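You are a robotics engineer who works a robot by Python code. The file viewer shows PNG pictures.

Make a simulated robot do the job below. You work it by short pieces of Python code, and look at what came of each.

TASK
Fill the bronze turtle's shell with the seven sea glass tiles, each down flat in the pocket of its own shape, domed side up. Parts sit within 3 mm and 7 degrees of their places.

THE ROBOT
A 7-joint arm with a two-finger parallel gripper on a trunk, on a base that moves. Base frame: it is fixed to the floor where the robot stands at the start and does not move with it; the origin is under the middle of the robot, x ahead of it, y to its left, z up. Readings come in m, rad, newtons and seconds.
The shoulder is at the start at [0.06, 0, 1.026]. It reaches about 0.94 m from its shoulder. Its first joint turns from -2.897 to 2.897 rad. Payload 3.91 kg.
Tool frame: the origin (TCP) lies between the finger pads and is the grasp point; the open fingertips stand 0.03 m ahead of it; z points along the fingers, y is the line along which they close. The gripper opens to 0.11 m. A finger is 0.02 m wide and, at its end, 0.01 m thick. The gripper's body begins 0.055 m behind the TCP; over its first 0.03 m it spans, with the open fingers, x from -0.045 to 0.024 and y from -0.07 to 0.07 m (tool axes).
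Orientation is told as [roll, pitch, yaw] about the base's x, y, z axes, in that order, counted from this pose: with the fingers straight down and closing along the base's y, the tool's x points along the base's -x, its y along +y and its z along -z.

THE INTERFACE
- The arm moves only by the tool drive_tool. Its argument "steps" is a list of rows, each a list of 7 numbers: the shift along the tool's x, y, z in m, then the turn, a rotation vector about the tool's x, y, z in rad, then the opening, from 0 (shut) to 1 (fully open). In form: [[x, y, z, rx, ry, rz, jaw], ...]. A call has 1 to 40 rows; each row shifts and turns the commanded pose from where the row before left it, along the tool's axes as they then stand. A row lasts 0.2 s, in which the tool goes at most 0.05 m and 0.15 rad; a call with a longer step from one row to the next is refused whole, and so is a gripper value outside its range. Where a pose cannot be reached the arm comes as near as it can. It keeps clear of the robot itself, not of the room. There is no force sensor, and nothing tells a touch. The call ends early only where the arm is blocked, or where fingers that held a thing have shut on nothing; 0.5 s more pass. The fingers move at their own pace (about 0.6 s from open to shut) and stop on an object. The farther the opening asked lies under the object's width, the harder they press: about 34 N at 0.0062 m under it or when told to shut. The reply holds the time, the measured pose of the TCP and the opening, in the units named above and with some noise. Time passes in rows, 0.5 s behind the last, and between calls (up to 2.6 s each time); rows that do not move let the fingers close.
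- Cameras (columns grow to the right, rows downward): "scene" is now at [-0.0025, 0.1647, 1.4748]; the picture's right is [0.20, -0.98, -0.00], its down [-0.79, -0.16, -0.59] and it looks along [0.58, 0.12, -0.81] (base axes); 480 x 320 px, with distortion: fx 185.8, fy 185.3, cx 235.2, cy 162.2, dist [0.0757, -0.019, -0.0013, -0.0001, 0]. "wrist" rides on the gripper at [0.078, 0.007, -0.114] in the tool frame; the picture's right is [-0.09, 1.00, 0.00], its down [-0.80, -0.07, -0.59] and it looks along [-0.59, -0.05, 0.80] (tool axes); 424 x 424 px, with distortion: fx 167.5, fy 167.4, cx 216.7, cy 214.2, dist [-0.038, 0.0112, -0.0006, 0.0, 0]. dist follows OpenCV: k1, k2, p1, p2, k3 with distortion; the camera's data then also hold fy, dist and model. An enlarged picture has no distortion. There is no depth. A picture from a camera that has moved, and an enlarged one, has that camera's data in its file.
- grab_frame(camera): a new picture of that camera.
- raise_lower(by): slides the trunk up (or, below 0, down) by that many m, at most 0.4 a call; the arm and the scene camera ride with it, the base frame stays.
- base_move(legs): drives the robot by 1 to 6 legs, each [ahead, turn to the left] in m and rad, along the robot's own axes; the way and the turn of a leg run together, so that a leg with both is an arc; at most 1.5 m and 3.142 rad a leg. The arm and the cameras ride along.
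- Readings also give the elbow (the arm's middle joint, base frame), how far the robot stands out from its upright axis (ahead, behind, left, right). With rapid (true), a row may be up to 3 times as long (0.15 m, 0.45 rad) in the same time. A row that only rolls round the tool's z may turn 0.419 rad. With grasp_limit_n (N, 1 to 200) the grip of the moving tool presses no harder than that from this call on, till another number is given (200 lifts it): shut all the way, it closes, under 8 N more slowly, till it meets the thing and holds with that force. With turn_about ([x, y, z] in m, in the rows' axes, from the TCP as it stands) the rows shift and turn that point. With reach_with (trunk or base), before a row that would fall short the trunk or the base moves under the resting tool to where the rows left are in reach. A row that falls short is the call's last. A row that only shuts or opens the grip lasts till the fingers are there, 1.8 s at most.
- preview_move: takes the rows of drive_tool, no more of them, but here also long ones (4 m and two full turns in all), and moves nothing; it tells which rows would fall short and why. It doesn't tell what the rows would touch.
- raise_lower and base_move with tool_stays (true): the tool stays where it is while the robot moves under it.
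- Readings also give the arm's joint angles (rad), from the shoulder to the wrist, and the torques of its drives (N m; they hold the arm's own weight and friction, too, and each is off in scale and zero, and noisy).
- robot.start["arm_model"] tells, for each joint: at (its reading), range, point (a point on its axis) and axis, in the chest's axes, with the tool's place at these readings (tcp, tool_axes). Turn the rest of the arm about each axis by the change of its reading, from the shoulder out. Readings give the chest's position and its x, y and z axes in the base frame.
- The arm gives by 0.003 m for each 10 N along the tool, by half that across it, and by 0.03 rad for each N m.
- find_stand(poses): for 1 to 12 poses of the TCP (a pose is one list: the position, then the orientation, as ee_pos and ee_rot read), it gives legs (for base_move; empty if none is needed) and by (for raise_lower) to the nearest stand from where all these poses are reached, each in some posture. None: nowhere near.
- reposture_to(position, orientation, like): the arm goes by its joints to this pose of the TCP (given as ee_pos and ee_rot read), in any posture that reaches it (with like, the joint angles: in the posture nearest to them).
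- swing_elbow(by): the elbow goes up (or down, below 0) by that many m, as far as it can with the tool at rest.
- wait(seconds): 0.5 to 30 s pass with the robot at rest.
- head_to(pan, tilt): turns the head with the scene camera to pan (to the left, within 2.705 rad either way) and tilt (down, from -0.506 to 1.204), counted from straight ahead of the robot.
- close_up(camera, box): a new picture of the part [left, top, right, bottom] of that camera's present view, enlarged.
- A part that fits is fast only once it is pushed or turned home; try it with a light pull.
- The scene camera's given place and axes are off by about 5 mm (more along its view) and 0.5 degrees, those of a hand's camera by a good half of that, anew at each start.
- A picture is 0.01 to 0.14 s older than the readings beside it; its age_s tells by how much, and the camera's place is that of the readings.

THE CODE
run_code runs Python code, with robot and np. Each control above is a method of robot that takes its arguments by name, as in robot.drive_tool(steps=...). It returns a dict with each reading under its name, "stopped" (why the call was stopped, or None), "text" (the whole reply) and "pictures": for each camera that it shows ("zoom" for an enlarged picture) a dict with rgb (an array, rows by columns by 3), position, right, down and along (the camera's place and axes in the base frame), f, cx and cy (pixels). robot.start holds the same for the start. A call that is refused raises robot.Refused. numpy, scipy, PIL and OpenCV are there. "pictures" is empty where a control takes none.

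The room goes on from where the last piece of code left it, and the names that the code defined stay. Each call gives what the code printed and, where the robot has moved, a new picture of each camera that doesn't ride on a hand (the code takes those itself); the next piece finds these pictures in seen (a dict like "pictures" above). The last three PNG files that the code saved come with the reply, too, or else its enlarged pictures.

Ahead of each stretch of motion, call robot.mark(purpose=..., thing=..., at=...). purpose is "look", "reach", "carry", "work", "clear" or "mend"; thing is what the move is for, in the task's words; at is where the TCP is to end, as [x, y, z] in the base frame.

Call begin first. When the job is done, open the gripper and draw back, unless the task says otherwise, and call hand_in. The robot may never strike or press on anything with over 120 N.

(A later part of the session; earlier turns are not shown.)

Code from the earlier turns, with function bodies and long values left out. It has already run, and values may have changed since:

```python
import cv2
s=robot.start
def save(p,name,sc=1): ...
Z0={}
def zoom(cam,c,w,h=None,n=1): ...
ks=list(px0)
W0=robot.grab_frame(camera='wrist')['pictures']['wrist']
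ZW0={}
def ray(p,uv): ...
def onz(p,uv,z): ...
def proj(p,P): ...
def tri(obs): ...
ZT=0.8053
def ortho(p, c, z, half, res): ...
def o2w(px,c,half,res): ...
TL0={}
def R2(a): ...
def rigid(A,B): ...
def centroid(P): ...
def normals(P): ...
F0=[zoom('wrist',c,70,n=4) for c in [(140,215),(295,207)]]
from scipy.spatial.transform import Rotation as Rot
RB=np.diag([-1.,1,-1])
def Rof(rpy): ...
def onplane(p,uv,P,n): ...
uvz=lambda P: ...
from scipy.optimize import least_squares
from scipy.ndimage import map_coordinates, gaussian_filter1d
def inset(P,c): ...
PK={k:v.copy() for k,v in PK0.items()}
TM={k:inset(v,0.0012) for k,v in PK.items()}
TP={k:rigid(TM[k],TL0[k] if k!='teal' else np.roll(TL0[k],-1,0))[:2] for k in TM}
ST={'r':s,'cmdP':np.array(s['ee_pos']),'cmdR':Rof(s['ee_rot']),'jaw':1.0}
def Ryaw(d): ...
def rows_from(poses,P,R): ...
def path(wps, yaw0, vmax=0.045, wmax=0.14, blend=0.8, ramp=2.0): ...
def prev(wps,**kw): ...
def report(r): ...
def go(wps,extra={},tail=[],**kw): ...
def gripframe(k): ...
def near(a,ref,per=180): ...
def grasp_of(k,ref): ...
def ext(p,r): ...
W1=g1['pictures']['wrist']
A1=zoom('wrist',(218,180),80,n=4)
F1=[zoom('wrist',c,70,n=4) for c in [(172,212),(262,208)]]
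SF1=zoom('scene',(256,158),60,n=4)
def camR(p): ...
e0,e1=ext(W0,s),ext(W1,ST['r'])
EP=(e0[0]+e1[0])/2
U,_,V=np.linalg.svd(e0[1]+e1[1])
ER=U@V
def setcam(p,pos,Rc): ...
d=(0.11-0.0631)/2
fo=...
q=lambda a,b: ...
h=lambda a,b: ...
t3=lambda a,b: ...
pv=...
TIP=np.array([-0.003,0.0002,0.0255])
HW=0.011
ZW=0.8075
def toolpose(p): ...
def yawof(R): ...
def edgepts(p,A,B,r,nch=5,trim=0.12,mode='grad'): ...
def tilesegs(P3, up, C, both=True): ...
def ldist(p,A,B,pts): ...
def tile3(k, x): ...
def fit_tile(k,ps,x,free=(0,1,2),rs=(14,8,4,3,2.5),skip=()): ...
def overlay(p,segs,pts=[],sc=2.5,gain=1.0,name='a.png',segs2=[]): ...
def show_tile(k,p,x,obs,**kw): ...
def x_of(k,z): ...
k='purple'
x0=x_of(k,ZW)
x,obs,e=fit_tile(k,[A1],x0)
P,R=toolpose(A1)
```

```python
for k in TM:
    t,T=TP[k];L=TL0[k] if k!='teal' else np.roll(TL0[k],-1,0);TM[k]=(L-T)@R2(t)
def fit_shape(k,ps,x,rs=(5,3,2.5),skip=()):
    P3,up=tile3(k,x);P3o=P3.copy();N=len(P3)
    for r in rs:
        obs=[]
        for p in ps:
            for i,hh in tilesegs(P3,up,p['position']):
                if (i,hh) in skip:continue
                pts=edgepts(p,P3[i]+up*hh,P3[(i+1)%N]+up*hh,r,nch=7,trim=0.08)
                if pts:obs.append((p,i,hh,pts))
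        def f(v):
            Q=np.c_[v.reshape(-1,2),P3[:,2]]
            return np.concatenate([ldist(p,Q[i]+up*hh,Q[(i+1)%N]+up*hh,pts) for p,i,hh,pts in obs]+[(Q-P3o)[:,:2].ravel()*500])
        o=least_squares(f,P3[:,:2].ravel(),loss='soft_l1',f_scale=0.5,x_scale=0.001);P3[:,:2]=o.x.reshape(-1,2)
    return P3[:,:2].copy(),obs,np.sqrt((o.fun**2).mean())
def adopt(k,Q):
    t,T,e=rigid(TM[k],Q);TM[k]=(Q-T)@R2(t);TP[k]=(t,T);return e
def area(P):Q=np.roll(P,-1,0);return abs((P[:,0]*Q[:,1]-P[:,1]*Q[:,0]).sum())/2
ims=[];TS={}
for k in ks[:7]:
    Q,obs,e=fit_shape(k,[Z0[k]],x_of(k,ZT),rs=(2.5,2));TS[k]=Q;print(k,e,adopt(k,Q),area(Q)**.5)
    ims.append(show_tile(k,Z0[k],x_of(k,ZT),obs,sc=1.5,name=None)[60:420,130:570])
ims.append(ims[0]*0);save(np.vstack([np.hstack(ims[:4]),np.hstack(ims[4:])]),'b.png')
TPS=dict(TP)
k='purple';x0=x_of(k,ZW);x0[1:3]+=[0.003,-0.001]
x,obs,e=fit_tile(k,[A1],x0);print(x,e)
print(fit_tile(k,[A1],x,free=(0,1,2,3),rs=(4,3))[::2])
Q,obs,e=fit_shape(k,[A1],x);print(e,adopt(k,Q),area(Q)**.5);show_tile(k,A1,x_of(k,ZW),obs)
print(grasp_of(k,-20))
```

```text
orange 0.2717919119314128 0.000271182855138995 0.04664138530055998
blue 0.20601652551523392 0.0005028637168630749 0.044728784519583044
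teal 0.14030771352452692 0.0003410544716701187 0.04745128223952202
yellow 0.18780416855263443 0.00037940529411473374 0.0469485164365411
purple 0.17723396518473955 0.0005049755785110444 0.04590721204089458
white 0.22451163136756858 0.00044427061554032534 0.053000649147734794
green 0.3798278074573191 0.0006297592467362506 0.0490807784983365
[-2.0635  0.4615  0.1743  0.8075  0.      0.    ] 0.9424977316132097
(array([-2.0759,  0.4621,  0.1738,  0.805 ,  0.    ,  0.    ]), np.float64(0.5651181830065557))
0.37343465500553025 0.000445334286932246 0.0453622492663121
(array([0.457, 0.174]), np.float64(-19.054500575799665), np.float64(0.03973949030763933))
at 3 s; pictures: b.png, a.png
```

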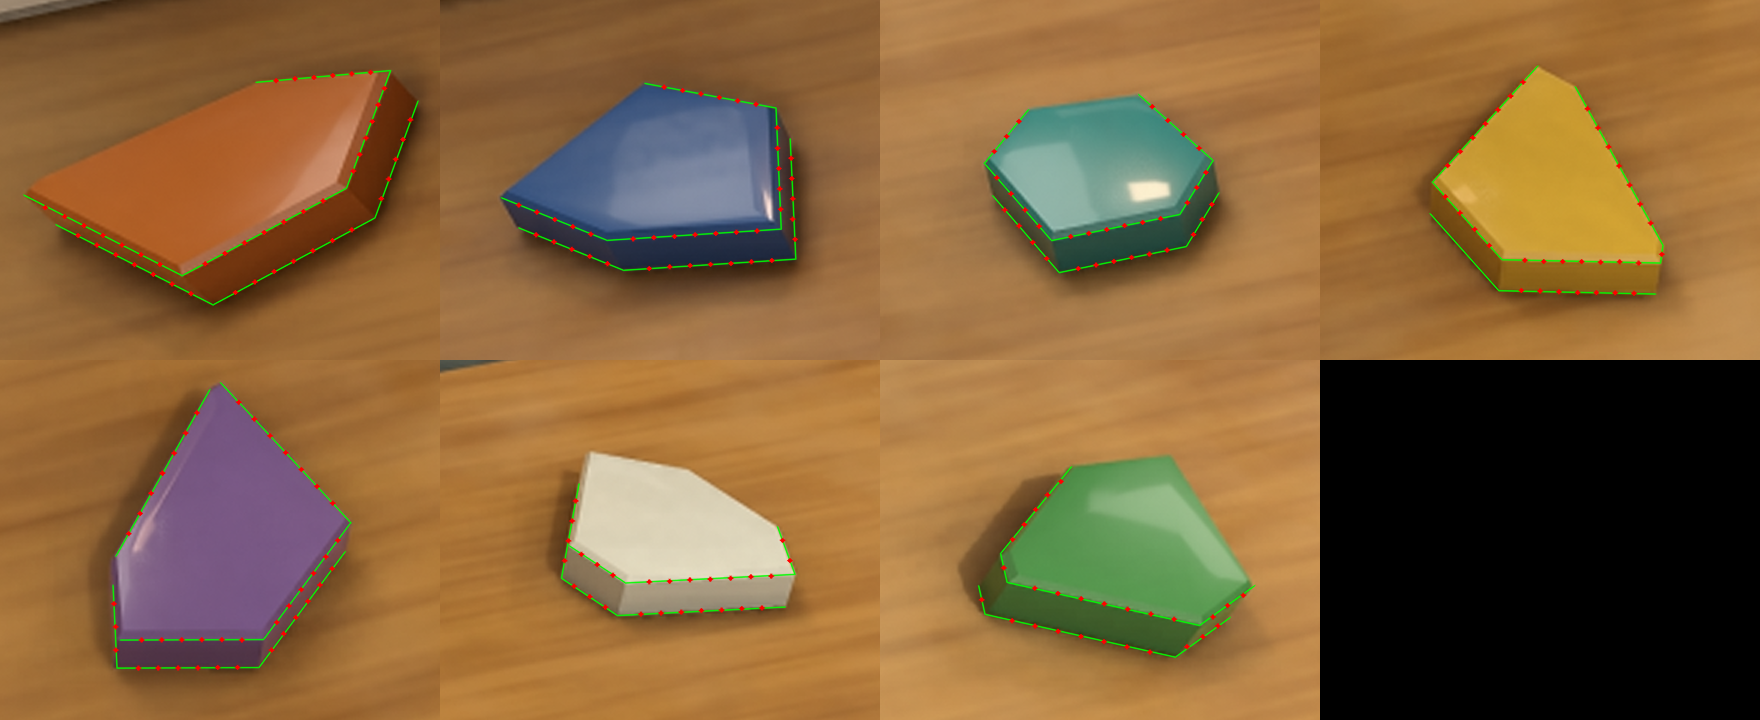

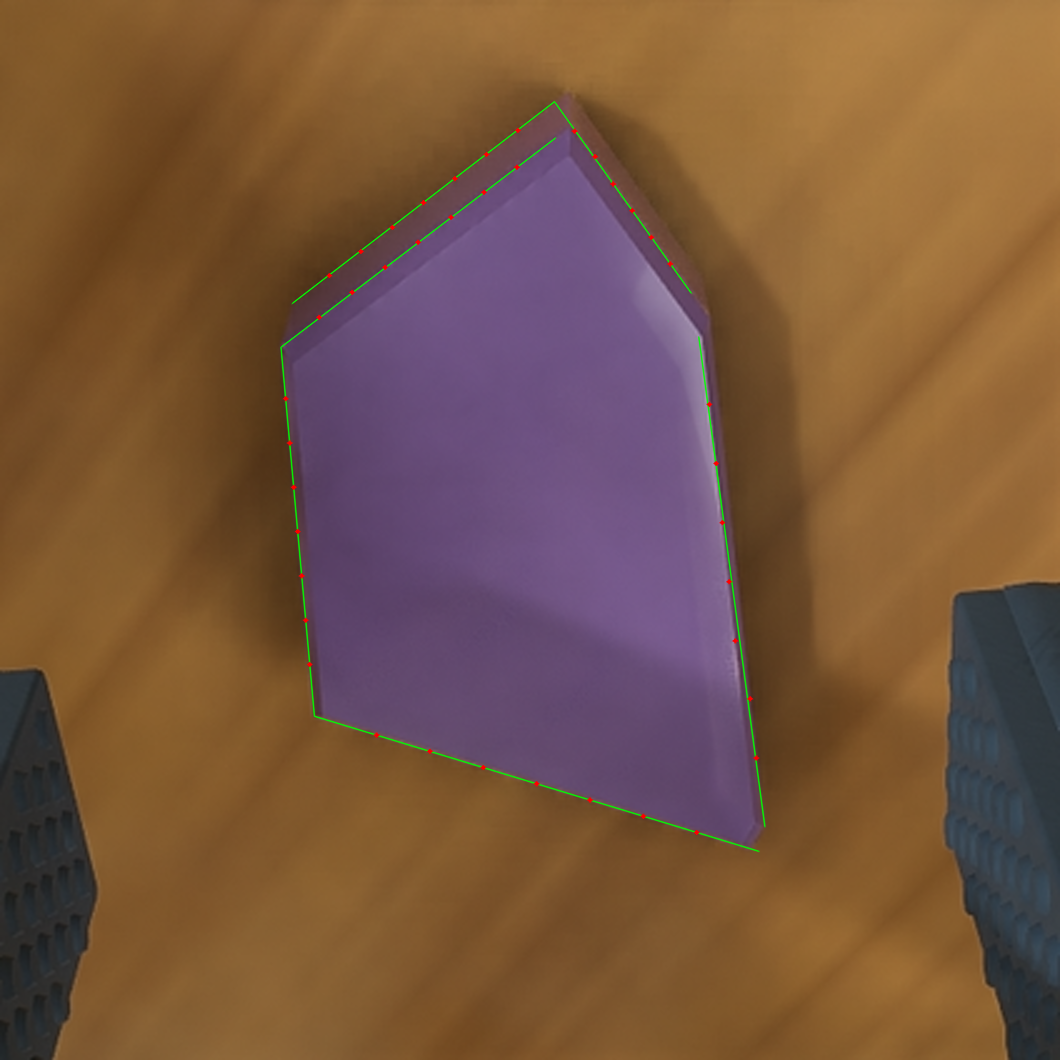

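```python
k='purple'
Q=np.array([onz(A1,q(*v),ZW+HW)[:2] for v in [(752,848),(314,715),(282,347),(570,126),(709,314),(763,826)]])
print(adopt(k,Q),area(Q)**.5,area(TS[k])**.5)
g,a,w=grasp_of(k,-20);print(g,a,w)
def tcp_for(tipxyz,yaw): return np.array(tipxyz)-Ryaw(yaw)@TIP
tg=tcp_for([*g,ZW+0.0052],a);print(tg)
robot.mark(purpose='reach',thing='purple sea glass tile',at=tg.tolist())
r=go([(tg+[0,0,0.02],a,ST['jaw']),(tg,a,ST['jaw'])],vmax=0.025)
A2=zoom('wrist',(218,208),110,n=4);P,R=toolpose(A2);print(P,yawof(R))
SF2=zoom('scene',(256,166),50,n=4)
save(A2,'a.png',2.5);save(SF2,'b.png',2.5)
```

```text
0.000871792914191371 0.045913280674702704 0.04590721204089458
[0.4566 0.1746] -19.856283035948366 0.04015111344340616
[0.4537 0.1755 0.8382]
t 4.6 stopped None pos [0.4565, 0.1763, 0.8389] rot [ -0.17   0.06 -20.  ] open 0.0631 | err mm [2.8 0.8 0.7]
  q [-2.728, -0.906, -2.049, 2.086, -1.093, 0.908, 1.682] tau [-0.04, 15.7, 6.56, -3.44, 0.03, 0.03, 0.15] elbow [0.3582, -0.0952, 1.2463] chest [-0.0007, 0.0013, 1.0261]
[0.4546 0.1765 0.8376] [ -0.2309   0.1586 -19.9229]
at 5 s; pictures: scene, a.png, b.png
```

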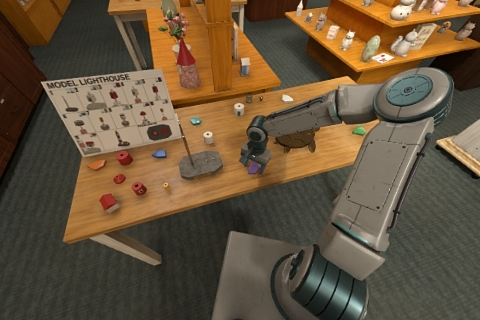

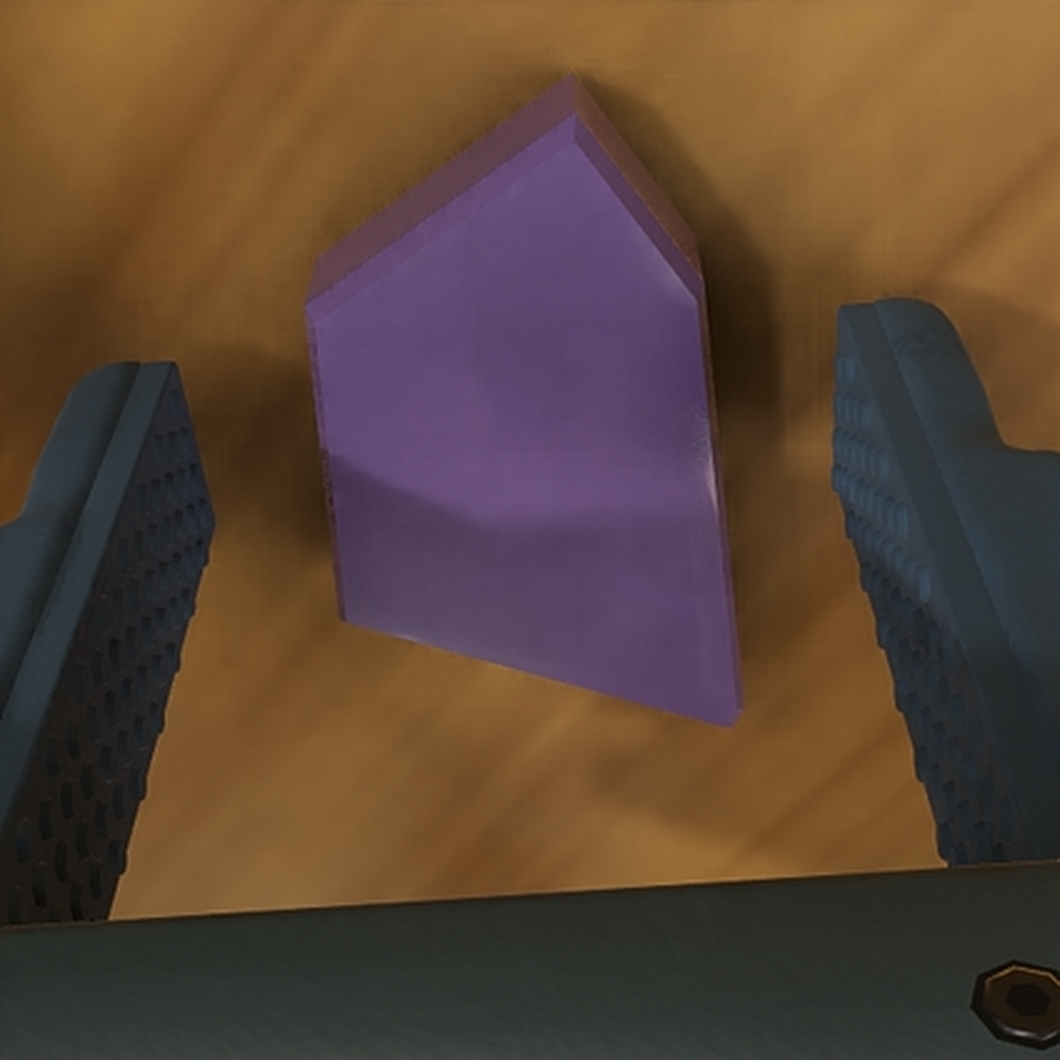

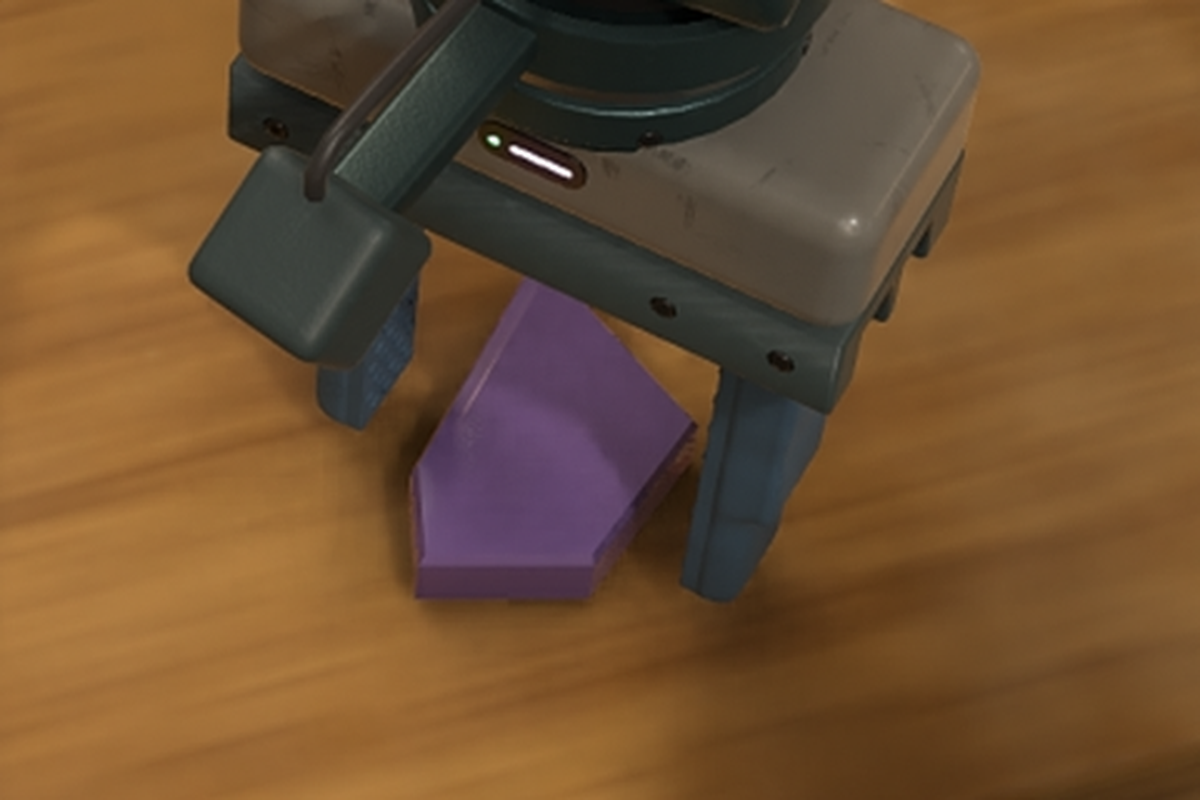

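```python
v1=[(752,848),(314,715),(282,347),(570,126),(709,314),(763,826)]
v2=[(733,726),(340,619),(305,304),(574,113),(703,278),(743,708)]
for a1,a2 in zip(v1,v2):print(tri([(A1,q(*a1)),(A2,q(*a2))]))
for z in (0.8045,0.806,0.8075,0.809):
    Qa=np.array([onz(A1,q(*v),z+HW)[:2] for v in v1]);Qb=np.array([onz(A2,q(*v),z+HW)[:2] for v in v2])
    print(z,area(Qa)**.5,area(Qb)**.5,(Qb-Qa).mean(0)*1000,np.degrees(rigid(Qa,Qb)[0]),rigid(Qa,Qb)[2])
print(ext(A2,ST['r']))
AM=s['arm_model']
def fk(qj):
    Rr=np.eye(3);Tt=np.zeros(3);pts=[]
    for a0,a1,p,ax in zip(AM['at'],qj,AM['point'],AM['axis']):
        p=np.array(p);ax=np.array(ax)/np.linalg.norm(ax);Rj=Rot.from_rotvec(ax*(a1-a0)).as_matrix();pts.append(Rr@p+Tt)
        Tt=Rr@(p-Rj@p)+Tt;Rr=Rr@Rj
    return Rr@np.array(AM['tcp'])+Tt,Rr@np.array(AM['tool_axes']).T,np.array(pts)
def fkw(r):
    P,R,_=fk(r['joint angles']);C=np.array(r['chest axes']).T;return C@P+r['chest position'],C@R
P,R=fkw(ST['r']);print(P,yawof(R))
P,R,_=fk([-2.719, -0.747, -2.037, 2.068, -0.88, 0.909, 1.539]);print(P+[-0.0008, 0.0014, 1.0259],yawof(R))
P,R=fkw(s);print(P,yawof(R),toolpose(W0)[0],yawof(toolpose(W0)[1]))
```

```text
(array([0.5049, 0.1804, 0.8118]), [0.0007, 0.0007])
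(array([0.4734, 0.1457, 0.8094]), [0.0007, 0.0007])
(array([0.4406, 0.159 , 0.8026]), [0.0006, 0.0006])
(array([0.4317, 0.1926, 0.8101]), [0.0008, 0.0008])
(array([0.4509, 0.1974, 0.8118]), [0.0008, 0.0008])
(array([0.503 , 0.1824, 0.8116]), [0.0007, 0.0007])
0.8045 0.046656214018953465 0.04638883944166408 [-0.347   1.7463] -0.0787752212595447 0.0002556623188237045
0.806 0.04628474734682799 0.04587794913944316 [-0.5792  1.8313] -0.07877522125956889 0.00033889216974971253
0.8075 0.045913280674702704 0.04536705883722214 [-0.8114  1.9162] -0.07877522125957132 0.0004293877894984119
0.809 0.045541814002577216 0.04485616853500116 [-1.0437  2.0012] -0.07877522125955648 0.0005233938616608518
(array([ 0.0799,  0.0072, -0.1127]), array([[-0.0863, -0.8028, -0.5899],
       [ 0.9963, -0.0687, -0.0523],
       [ 0.0014, -0.5924,  0.8057]]))
[0.4542 0.1766 0.8387] [ -0.3101   0.1481 -19.8725]
[0.4534 0.1788 0.8906] [ -0.2872   0.1264 -19.9745]
[ 0.3283 -0.2562  1.0594] [-0.0116  0.02    0.0105] [ 0.3292 -0.2581  1.0582] [ 0.0662 -0.0732 -0.0023]
at 5 s; pictures: none, as the robot has not moved
```

```python
FC={'Ln':np.array([0.0067,-0.0322,0.0253]),'Lf':np.array([-0.0129,-0.0322,0.0255]),'Rn':np.array([0.0066,0.0323,0.0255]),'Rf':np.array([-0.0131,0.0324,0.0255])}
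P,R=toolpose(A2)
sv={1:(698,425),2:(592,567),3:(418,566),4:(411,476)}
fv={'Ln':(681,584),'Rn':(361,430),'Rf':(415,359)}
def f(v):
    p=setcam(SF2,SF2['position']+v[:3],camR(SF2));o=[]
    for i,u in sv.items():o+=list(proj(p,onz(A2,q(*v2[i]),v[3]+HW))[0]-q(*u))
    for i,u in fv.items():o+=list(proj(p,P+R@FC[i])[0]-q(*u))
    return np.r_[o,v[:3]/0.008*0.4]
o=least_squares(f,[0,0,0,0.806],x_scale=.001);print(o.x,o.fun.round(2),np.sqrt(np.diag(np.linalg.inv(o.jac.T@o.jac)))*0.4,'tip above table',(P+R@TIP)[2]-o.x[3])
```

```text
[ 0.0025 -0.0001  0.0023  0.8053] [ 0.03  0.37  0.1  -0.32  0.59  0.15  0.01 -0.63 -0.62  0.82  0.35  0.68 -0.48 -1.1   0.13 -0.01  0.11] [0.0013 0.0001 0.0018 0.0004] tip above table 0.006787626017611292
at 5 s; pictures: none, as the robot has not moved
```

```python
ZW=0.8060
Q=np.array([onz(A2,q(*v),0.8053+HW)[:2] for v in v2]);adopt('purple',Q);print(gripframe('purple'))
def close(d=(0,0,0),dyaw=0,lim=20):
    P=ST['cmdP']+np.array(d);y=ST['yaw']+dyaw;ps=[]
    if np.any(d) or dyaw:ps.append((P,Ryaw(y),ST['jaw']-0.1))
    ps+=[(P,Ryaw(y),0)]
    r=robot.drive_tool(steps=rows_from(ps,ST['cmdP'],ST['cmdR']),grasp_limit_n=lim)
    ST.update(r=r,cmdP=P,cmdR=Ryaw(y),jaw=0.0,yaw=y);report(r);return r
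r=close((0,0,-0.001))
A3=zoom('wrist',(218,208),110,n=4);P,R=toolpose(A3);print(P,yawof(R),fkw(r)[0])
save(A3,'a.png',2.5)
c,a,w=gripframe('purple');a=near(a,100)
prev([(ST['cmdP']+[0,0,0.05],ST['yaw'],0),(tcp_for([*c,ZW+0.06],a),a,0)])
```

```text
(array([ 0.6414, -0.0054]), np.float64(-80.5170491455035), np.float64(0.04019950554080579))
t 6.1 stopped None pos [0.4541, 0.1755, 0.8368] rot [ -0.29   0.06 -20.  ] open 0.0399 | err mm [ 0.4  0.  -0.4]
  q [-2.731, -0.908, -2.053, 2.086, -1.096, 0.906, 1.684] tau [-0.38, 16.73, 6.87, -3.56, 0.05, -0.06, 0.15] elbow [0.3576, -0.09, 1.2452] chest [-0.0007, 0.0013, 1.0261]
[0.4552 0.1754 0.8363] [ -0.2128   0.0214 -19.9335] [0.4541 0.1767 0.8371]
18 rows
every row is in reach
at 6 s; pictures: scene, a.png
```

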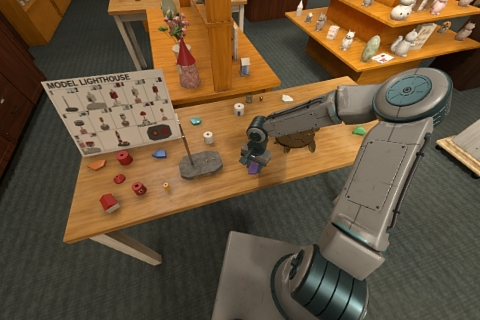

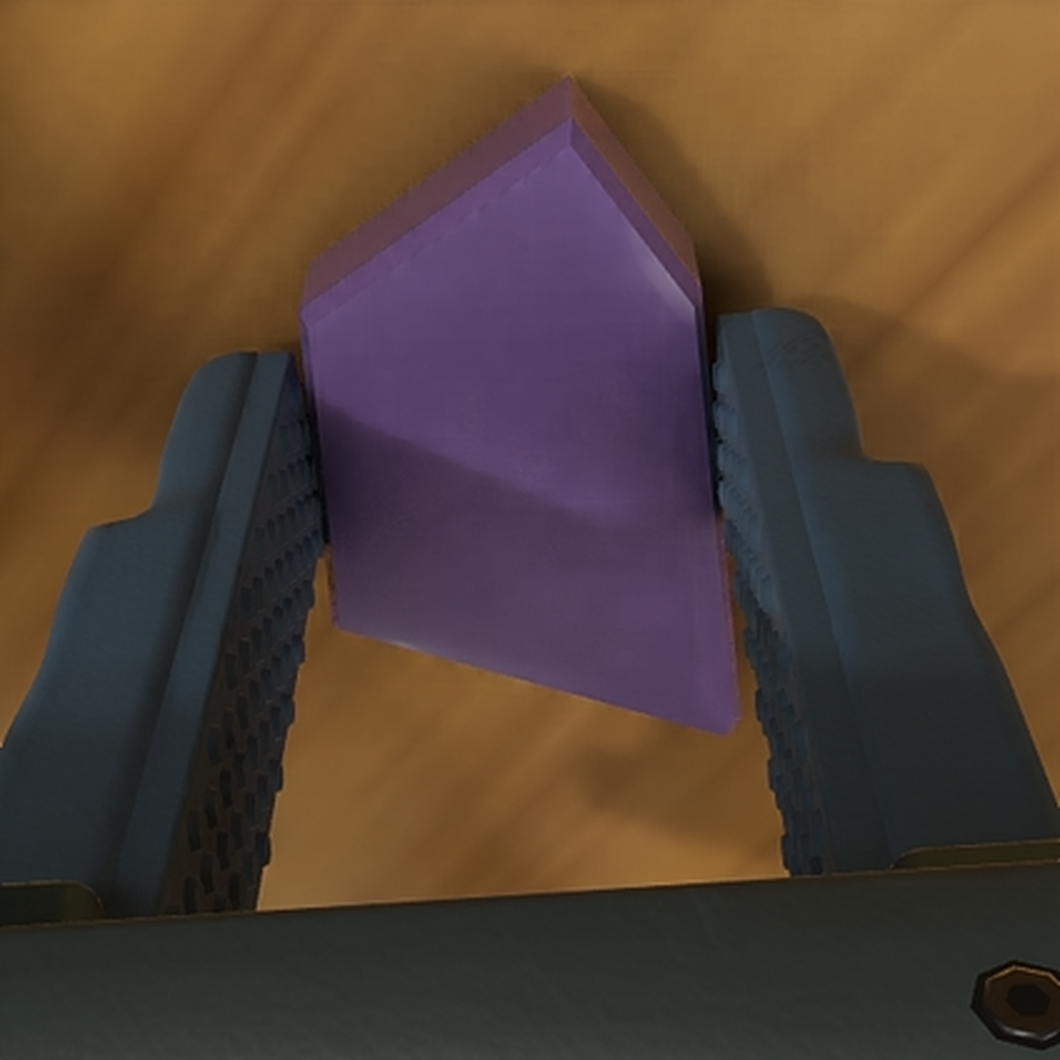

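```python
c,a,w=gripframe('purple');a=near(a,100);c=c+[0.002,0]
tg=tcp_for([*c,ZW+0.115],a)
robot.mark(purpose='carry',thing='purple sea glass tile',at=tcp_for([*c,ZW+0.015],a).tolist())
r=go([(ST['cmdP']+[0,0,0.06],ST['yaw']+3,0),(tg,a,0)])
B1=zoom('wrist',(218,208),110,n=4);P,R=toolpose(B1);print(P,yawof(R),fkw(r)[0])
W=robot.grab_frame(camera='wrist')['pictures']['wrist']
uv=proj(W,np.c_[np.vstack(list(PK.values())),np.full(41,ZW+.014)]);print(uv.min(0),uv.max(0))
T1=zoom('wrist',(uv.min(0)+uv.max(0))/2,(uv.max(0)-uv.min(0)).max()+20,n=6)
save(B1,'a.png',2.5);save((T1['rgb']*1.5).clip(0,255),'b.png',3)
```

```text
t 10.1 stopped None pos [0.6455, -0.0081, 0.9468] rot [ 0.11  0.06 99.41] open 0.0399 | err mm [1.4 0.3 0.3]
  q [-2.426, -1.203, -1.684, 1.442, -1.19, 1.515, -1.044] tau [0.09, 21.91, 9.27, -2.62, 0.08, 0.01, 0.15] elbow [0.3535, -0.2033, 1.1599] chest [-0.0007, 0.0013, 1.0257]
[ 0.6471 -0.0092  0.9452] [ 0.0795  0.0816 99.3955] [ 0.6437 -0.0069  0.9469]
[124.5503  97.3864] [236.0812 214.4604]
at 10 s; pictures: scene, a.png, b.png
```

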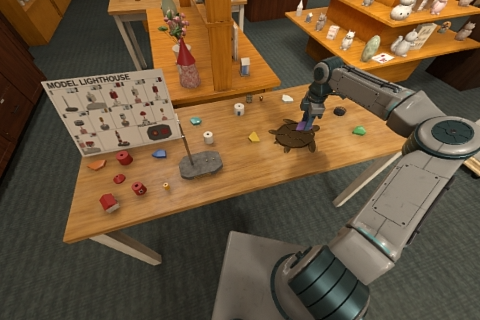

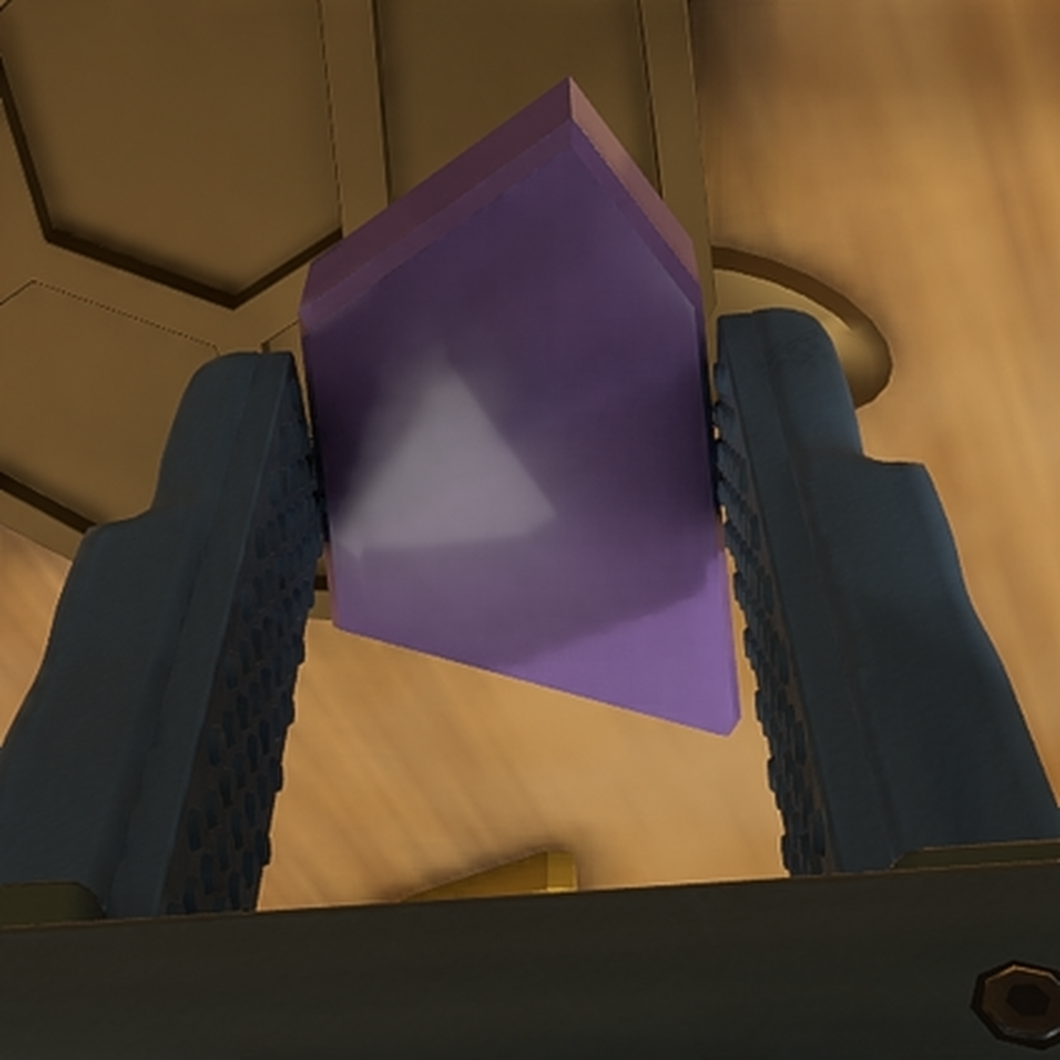

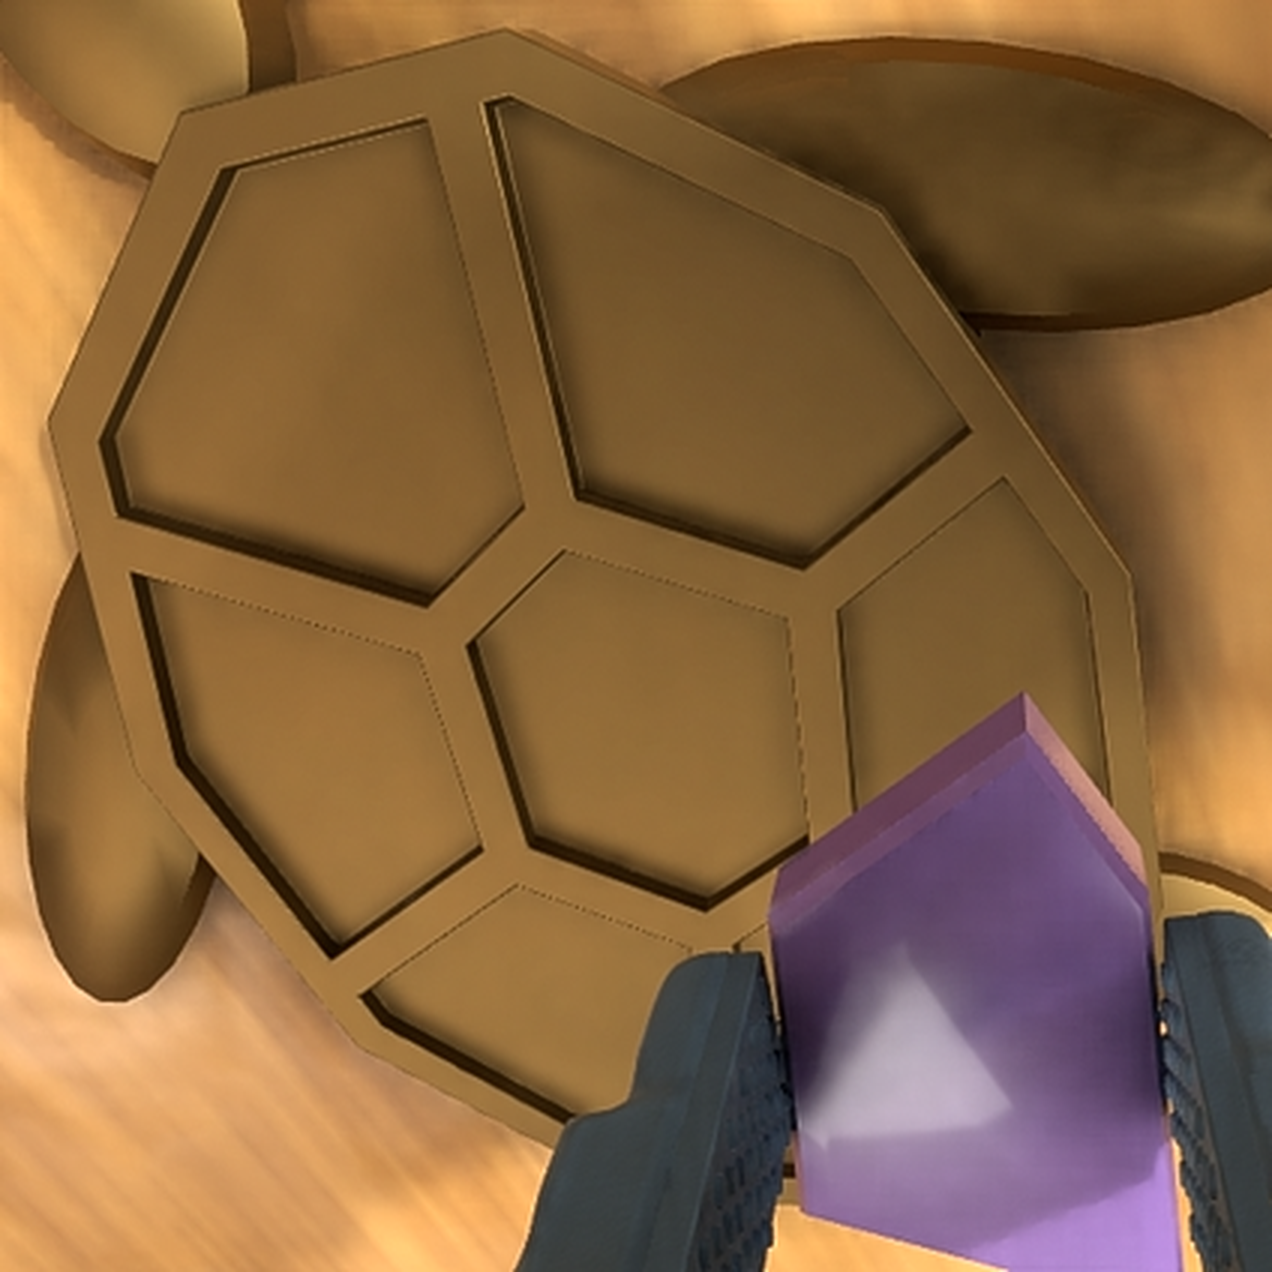

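```python
T1s=[zoom('wrist',c,70,n=6) for c in [(152,127),(208,127),(152,182),(208,175)]]
im=np.vstack([np.hstack([T1s[0]['rgb'],T1s[1]['rgb']]),np.hstack([T1s[2]['rgb'],T1s[3]['rgb']])])
save((im*1.6).clip(0,255),'a.png',1.8)
ST1=zoom('scene',(295,135),56,n=6);save((ST1['rgb']*1.8).clip(0,255),'b.png',3)
```

```text
at 10 s; pictures: a.png, b.png
```

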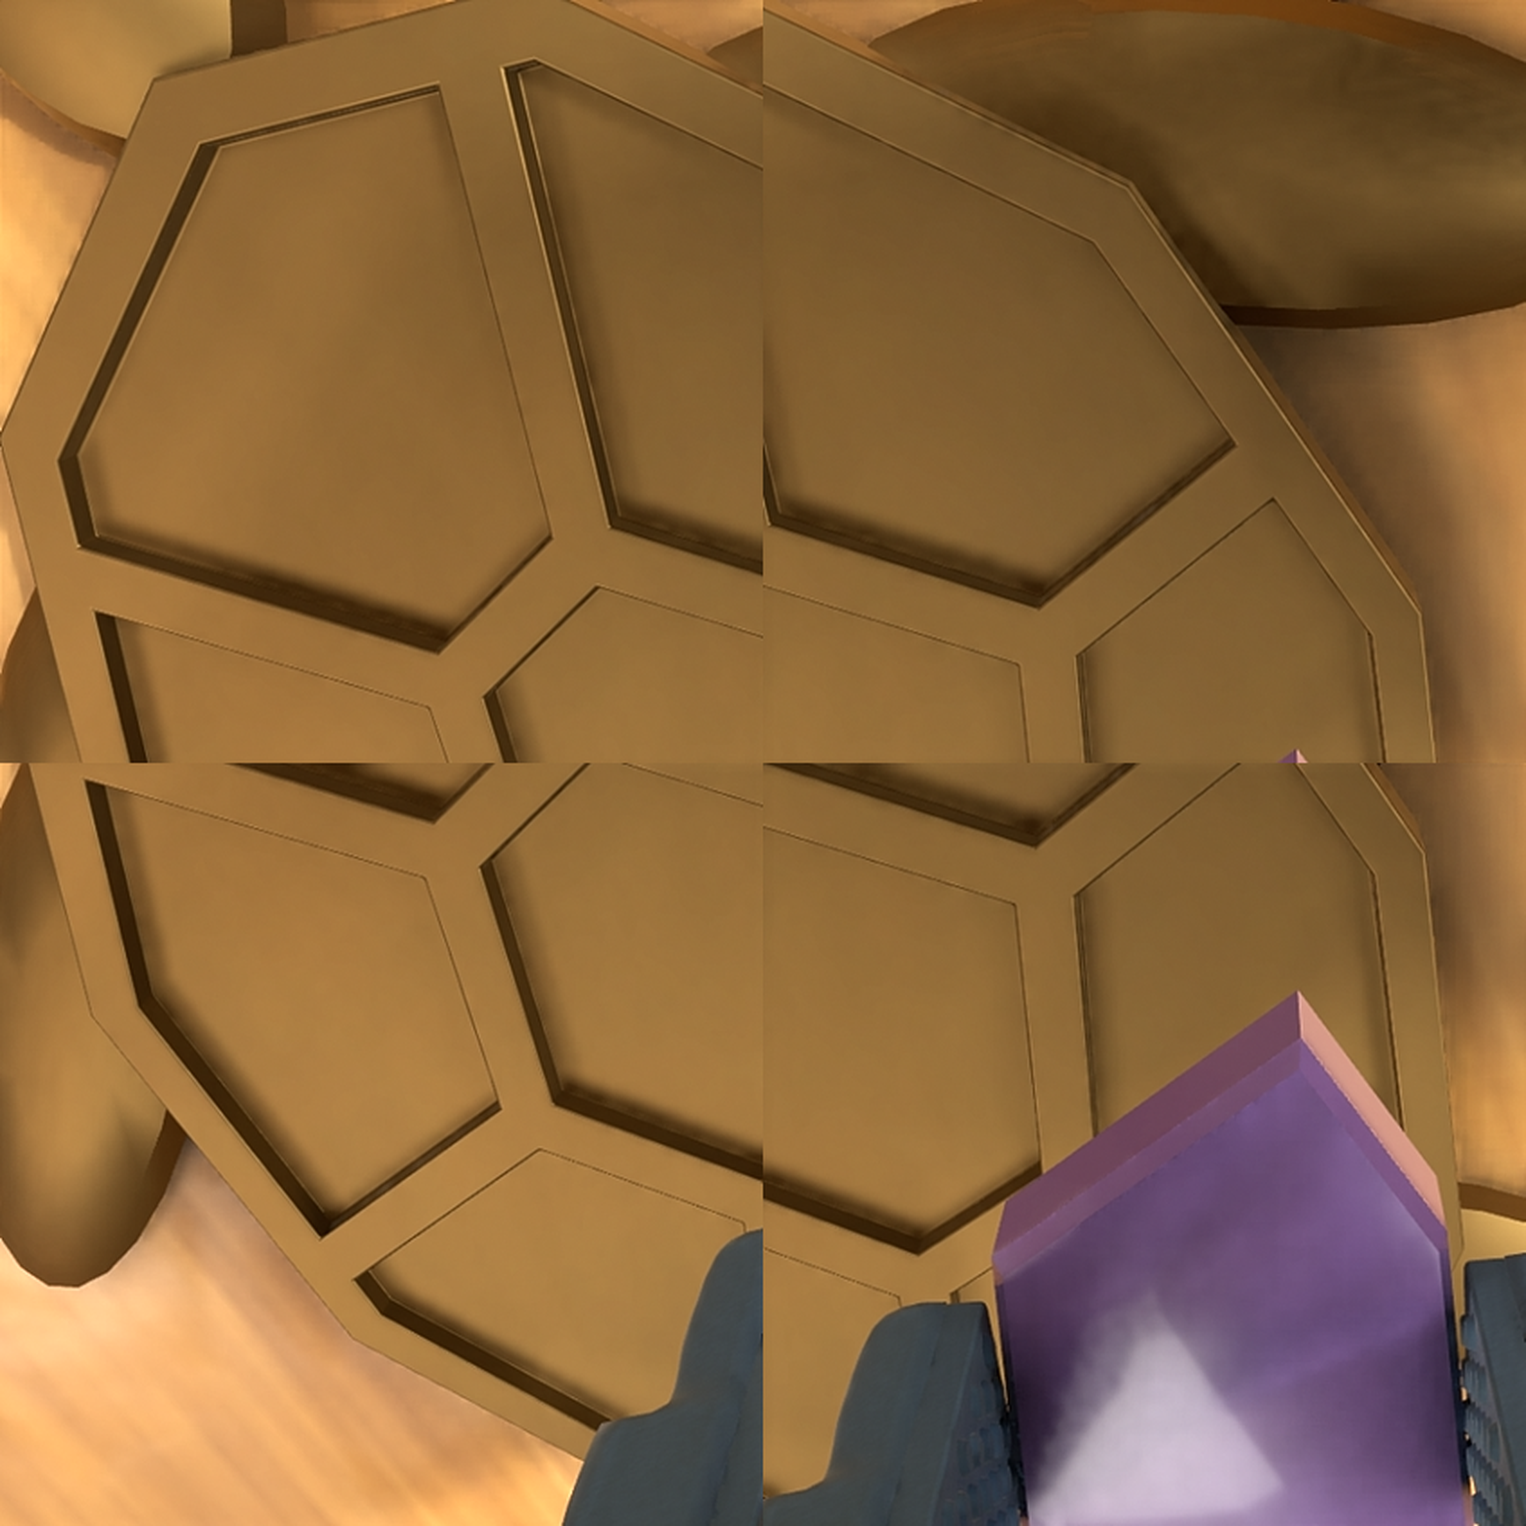

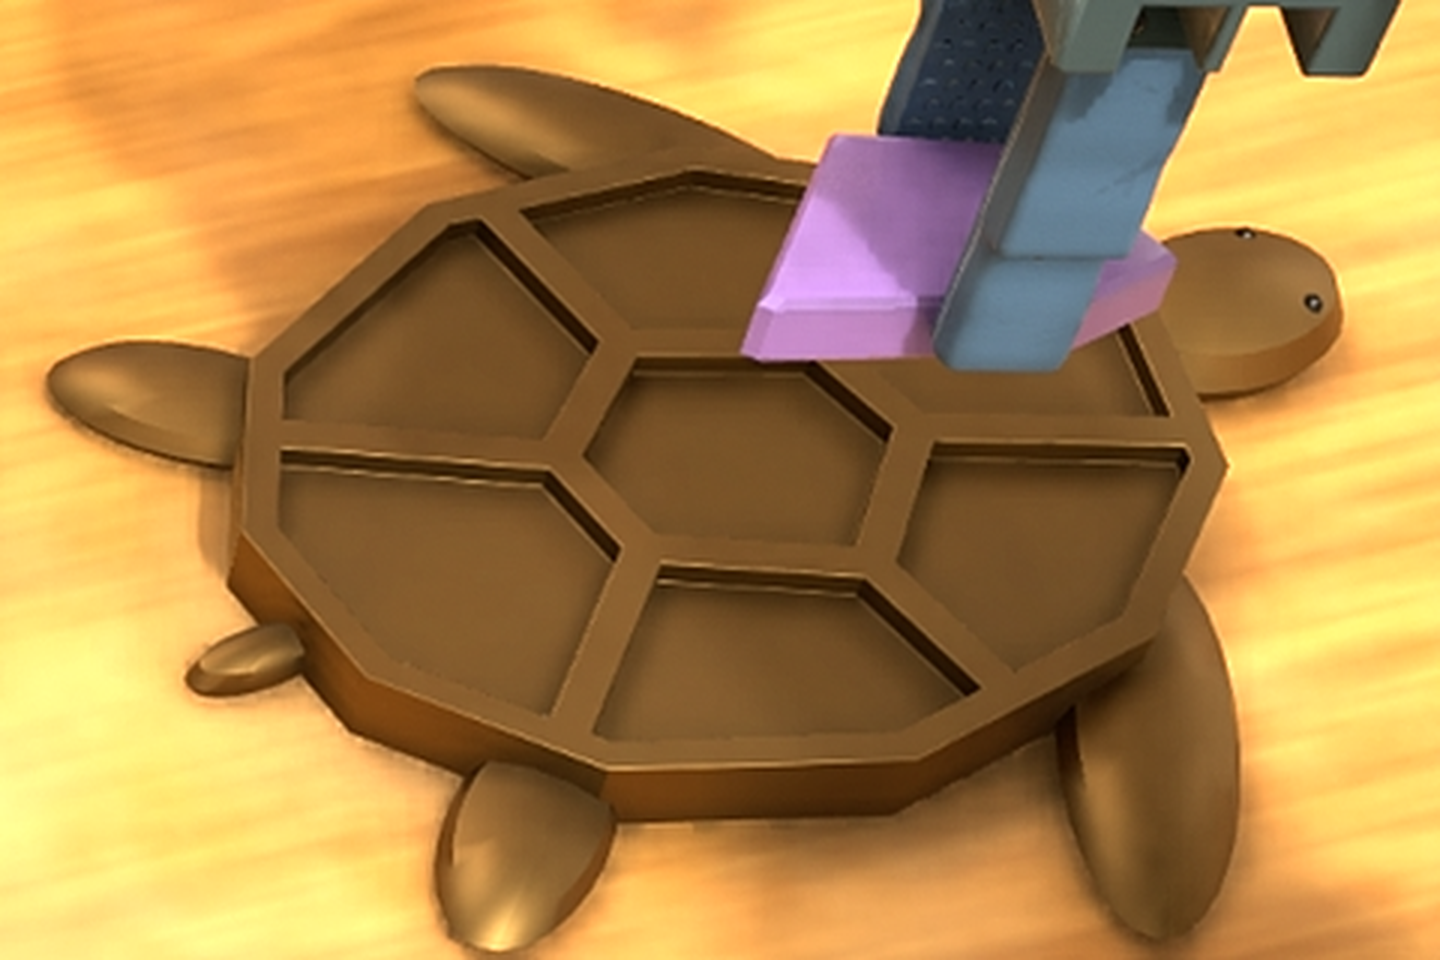

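```python
N_=None
wp={'green':[(427,118),(524,506),(429,607),(116,517),(98,440),(221,166)],
'orange':[(482,102),(511,94),(851,255),(972,431),(805,571),(575,498)],
'teal':[(527,846),(466,645),(565,549),(788,617),(810,843),(708,913)],
'blue':[(131,571),(420,654),(483,850),(332,960),(176,765)],
'purple':[N_,N_,(836,609),(1004,476),(1088,594),N_],
'yellow':[N_,N_,(380,1025),(357,996),(519,883),(689,946)],
'white':[N_,N_,N_,N_,(734,945),N_],
'outer':[(507,28),(180,113),(48,419),(135,772),(357,1046),N_,N_,N_,N_,(1131,572),(880,208)]}
sp={'teal':[(637,353),N_,(895,426),(858,548),(650,535),(583,455)],
'orange':[(1187,443),(1191,456),(1125,619),(1014,672),(897,563),(932,440)],
'purple':[(591,735),(660,561),(864,577),(981,688),(902,733),(608,741)],
'white':[(551,715),(391,665),(278,528),(282,448),(549,466),(622,547)],
'yellow':[(283,419),(285,374),(445,229),(478,219),(600,343),(552,438)],
'blue':[N_,N_,(630,328),(519,211),(695,168)],
'green':[(1170,418),(929,414),N_,N_,N_,N_],
'outer':[(1229,466),N_,N_,N_,(427,206),(250,358),(241,527),(370,680),(607,770),(918,760),(1160,622)]}
com=[(k,i) for k in wp for i in range(len(wp[k])) if wp[k][i] and sp[k][i]]
# held tile in the tool frame
def incam(p): return setcam(p,RB@EP,RB@ER)   # hand frame: TCP origin, z up, yaw 0
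TIPH=RB@TIP
def fit_verts(k,p,vs,x,free=(0,1,2,3),cv=q):
    x=np.array(x,float);free=list(free)
    def f(v):
        y=x.copy();y[free]=v;P3,up=tile3(k,y);return np.concatenate([proj(p,P3[i]+up*hh)[0]-cv(*u) for i,hh,u in vs])
    o=least_squares(f,x[free],x_scale=np.array([.03,.001,.001,.001,.03,.03])[free]);x[free]=o.x;return x,np.sqrt((o.fun**2).mean())
vs=[(i,HW,u) for i,u in enumerate([(729,737),(334,626),(299,309),(571,117),(702,283),(740,718)])]+[(3,0,(569,76))]
xh,e=fit_verts('purple',incam(B1),vs,[-1.7,0,0,-0.031,0,0]);print(xh,e)
Pt,Rt=toolpose(B1);P3,up=tile3('purple',xh);H2W=Rt@RB.T
def f(v):
    p=setcam(ST1,ST1['position']+v[:3],Rot.from_rotvec(v[4:7]).as_matrix()@camR(ST1));o=[]
    for k,i in com:o+=list(proj(p,onz(T1,t3(*wp[k][i]),v[3]))[0]-t3(*sp[k][i]))
    for i,hh,u in [(0,0,(741,353)),(5,0,(758,361)),(5,HW,(772,311)),(0,HW,(756,303)),(3,0,(1160,310)),(3,HW,(1178,261))]:o+=list(proj(p,Pt+H2W@(P3[i]+up*hh))[0]-t3(*u))
    return np.r_[o,v[:3]/0.008*0.4,v[4:7]/0.009*0.4]
o=least_squares(f,[0,0,0,0.82,0,0,0],x_scale=.001);print(o.x,np.sqrt((o.fun**2).mean()),np.sqrt(np.diag(np.linalg.inv(o.jac.T@o.jac)))*0.5);print(o.fun.round(1))
v=o.x;ZR=v[3];SC=setcam(ST1,ST1['position']+v[:3],Rot.from_rotvec(v[4:7]).as_matrix()@camR(ST1))
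PK={k:np.array([(onz(T1,t3(*a),ZR) if a else onz(SC,t3(*b),ZR))[:2] for a,b in zip(wp[k],sp[k])]) for k in wp}
def drop(p,top,bot,z):
    A=onz(p,top,z);o,d=ray(p,bot);t=((A-o)[:2]@d[:2])/(d[:2]@d[:2]);return z-(o+t*d)[2]
f18=lambda a,b:((a+.5)/1.8-.5,(b+.5)/1.8-.5)
print('depth',drop(SC,t3(864,577),t3(858,596),ZR),drop(T1s[0],f18(58,461),f18(77,456),ZR),'height',drop(SC,t3(918,760),t3(897,813),ZR),drop(SC,t3(370,680),t3(351,732),ZR))
def seat(k):
    # tile pose in the pocket with equal gaps
    n,L=normals(PK[k]);d=(n*PK[k]).sum(1);t,T,_=rigid(TM[k],PK[k]);M=TM[k]@R2(t).T+T;c=M.mean(0);ok=L>0.009
    def gaps(v):
        Q=(M-c)@R2(v[0]).T+c+v[1:3];return np.c_[d-(n*Q).sum(1),d-(n*np.roll(Q,-1,0)).sum(1)][ok],Q
    o=least_squares(lambda v:((gaps(v)[0]-v[3])*np.sqrt(L[ok])[:,None]).ravel()*1e4,[0,0,0,.001])
    G,Q=gaps(o.x);return Q,G*1000
for k in TM:print(k,seat(k)[1].round(1).tolist())
```

```text
[-1.7417  0.0062  0.0018 -0.0303  0.      0.    ] 0.40723725256748006
[ 0.0086  0.0046 -0.0015  0.8207 -0.0012  0.0005 -0.0066] 0.8698250497132743 [0.0009 0.001  0.0021 0.0004 0.0015 0.0015 0.001 ]
[ 0.4 -0.9 -1.6 -1.  -0.6  0.2  0.5  0.9 -0.1 -1.2  0.3 -0.4 -0.5 -0.4  0.7 -0.   0.3  0.8 -0.1  0.4 -0.3 -0.4  2.2 -0.4 -0.6  0.9  0.6 -0.1 -0.9
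  0.1 -0.8  0.4  1.  -0.3  1.2 -0.4 -1.2 -0.4  1.5 -1.5  0.6 -0.5  0.6  0.1 -1.9  0.6  0.1  1.2  0.  -0.6 -0.4 -0.5  0.6 -0.1 -1.   4.1 -0.4  0.4
 -0.5 -0.6  0.7 -0.3  0.4  0.7 -1.1 -0.5  0.2 -0.5  0.4  0.2 -0.1 -0.1  0.  -0.3]
depth 0.005000267600067776 0.004733038527794942 height 0.014483449140989424 0.014555895368453586
teal [[1.1, 0.9], [0.3, 0.4], [0.3, 0.5], [0.7, 0.5], [0.6, 1.2], [0.2, -0.1]]
blue [[0.7, 0.3], [0.7, 0.5], [0.4, 0.7], [0.3, 0.6], [0.7, 0.6]]
green [[0.5, 0.2], [0.7, 1.5], [0.3, 0.3], [-0.0, 0.6], [0.5, 1.0], [0.7, 0.1]]
orange [[0.6, 0.1], [0.9, 0.5], [0.4, 0.7], [0.3, 0.3], [0.5, 0.7]]
purple [[0.8, 1.0], [1.2, 0.8], [0.9, 0.9], [1.0, 0.8], [1.0, 1.0]]
white [[-1.1, 1.8], [1.0, -0.3], [1.0, 0.6], [0.5, 0.2], [0.5, 0.5], [0.7, 0.3]]
yellow [[0.3, 0.5], [0.6, 0.9], [0.5, 0.4], [1.1, 0.8], [0.8, 0.4]]
at 10 s; pictures: none, as the robot has not moved
```

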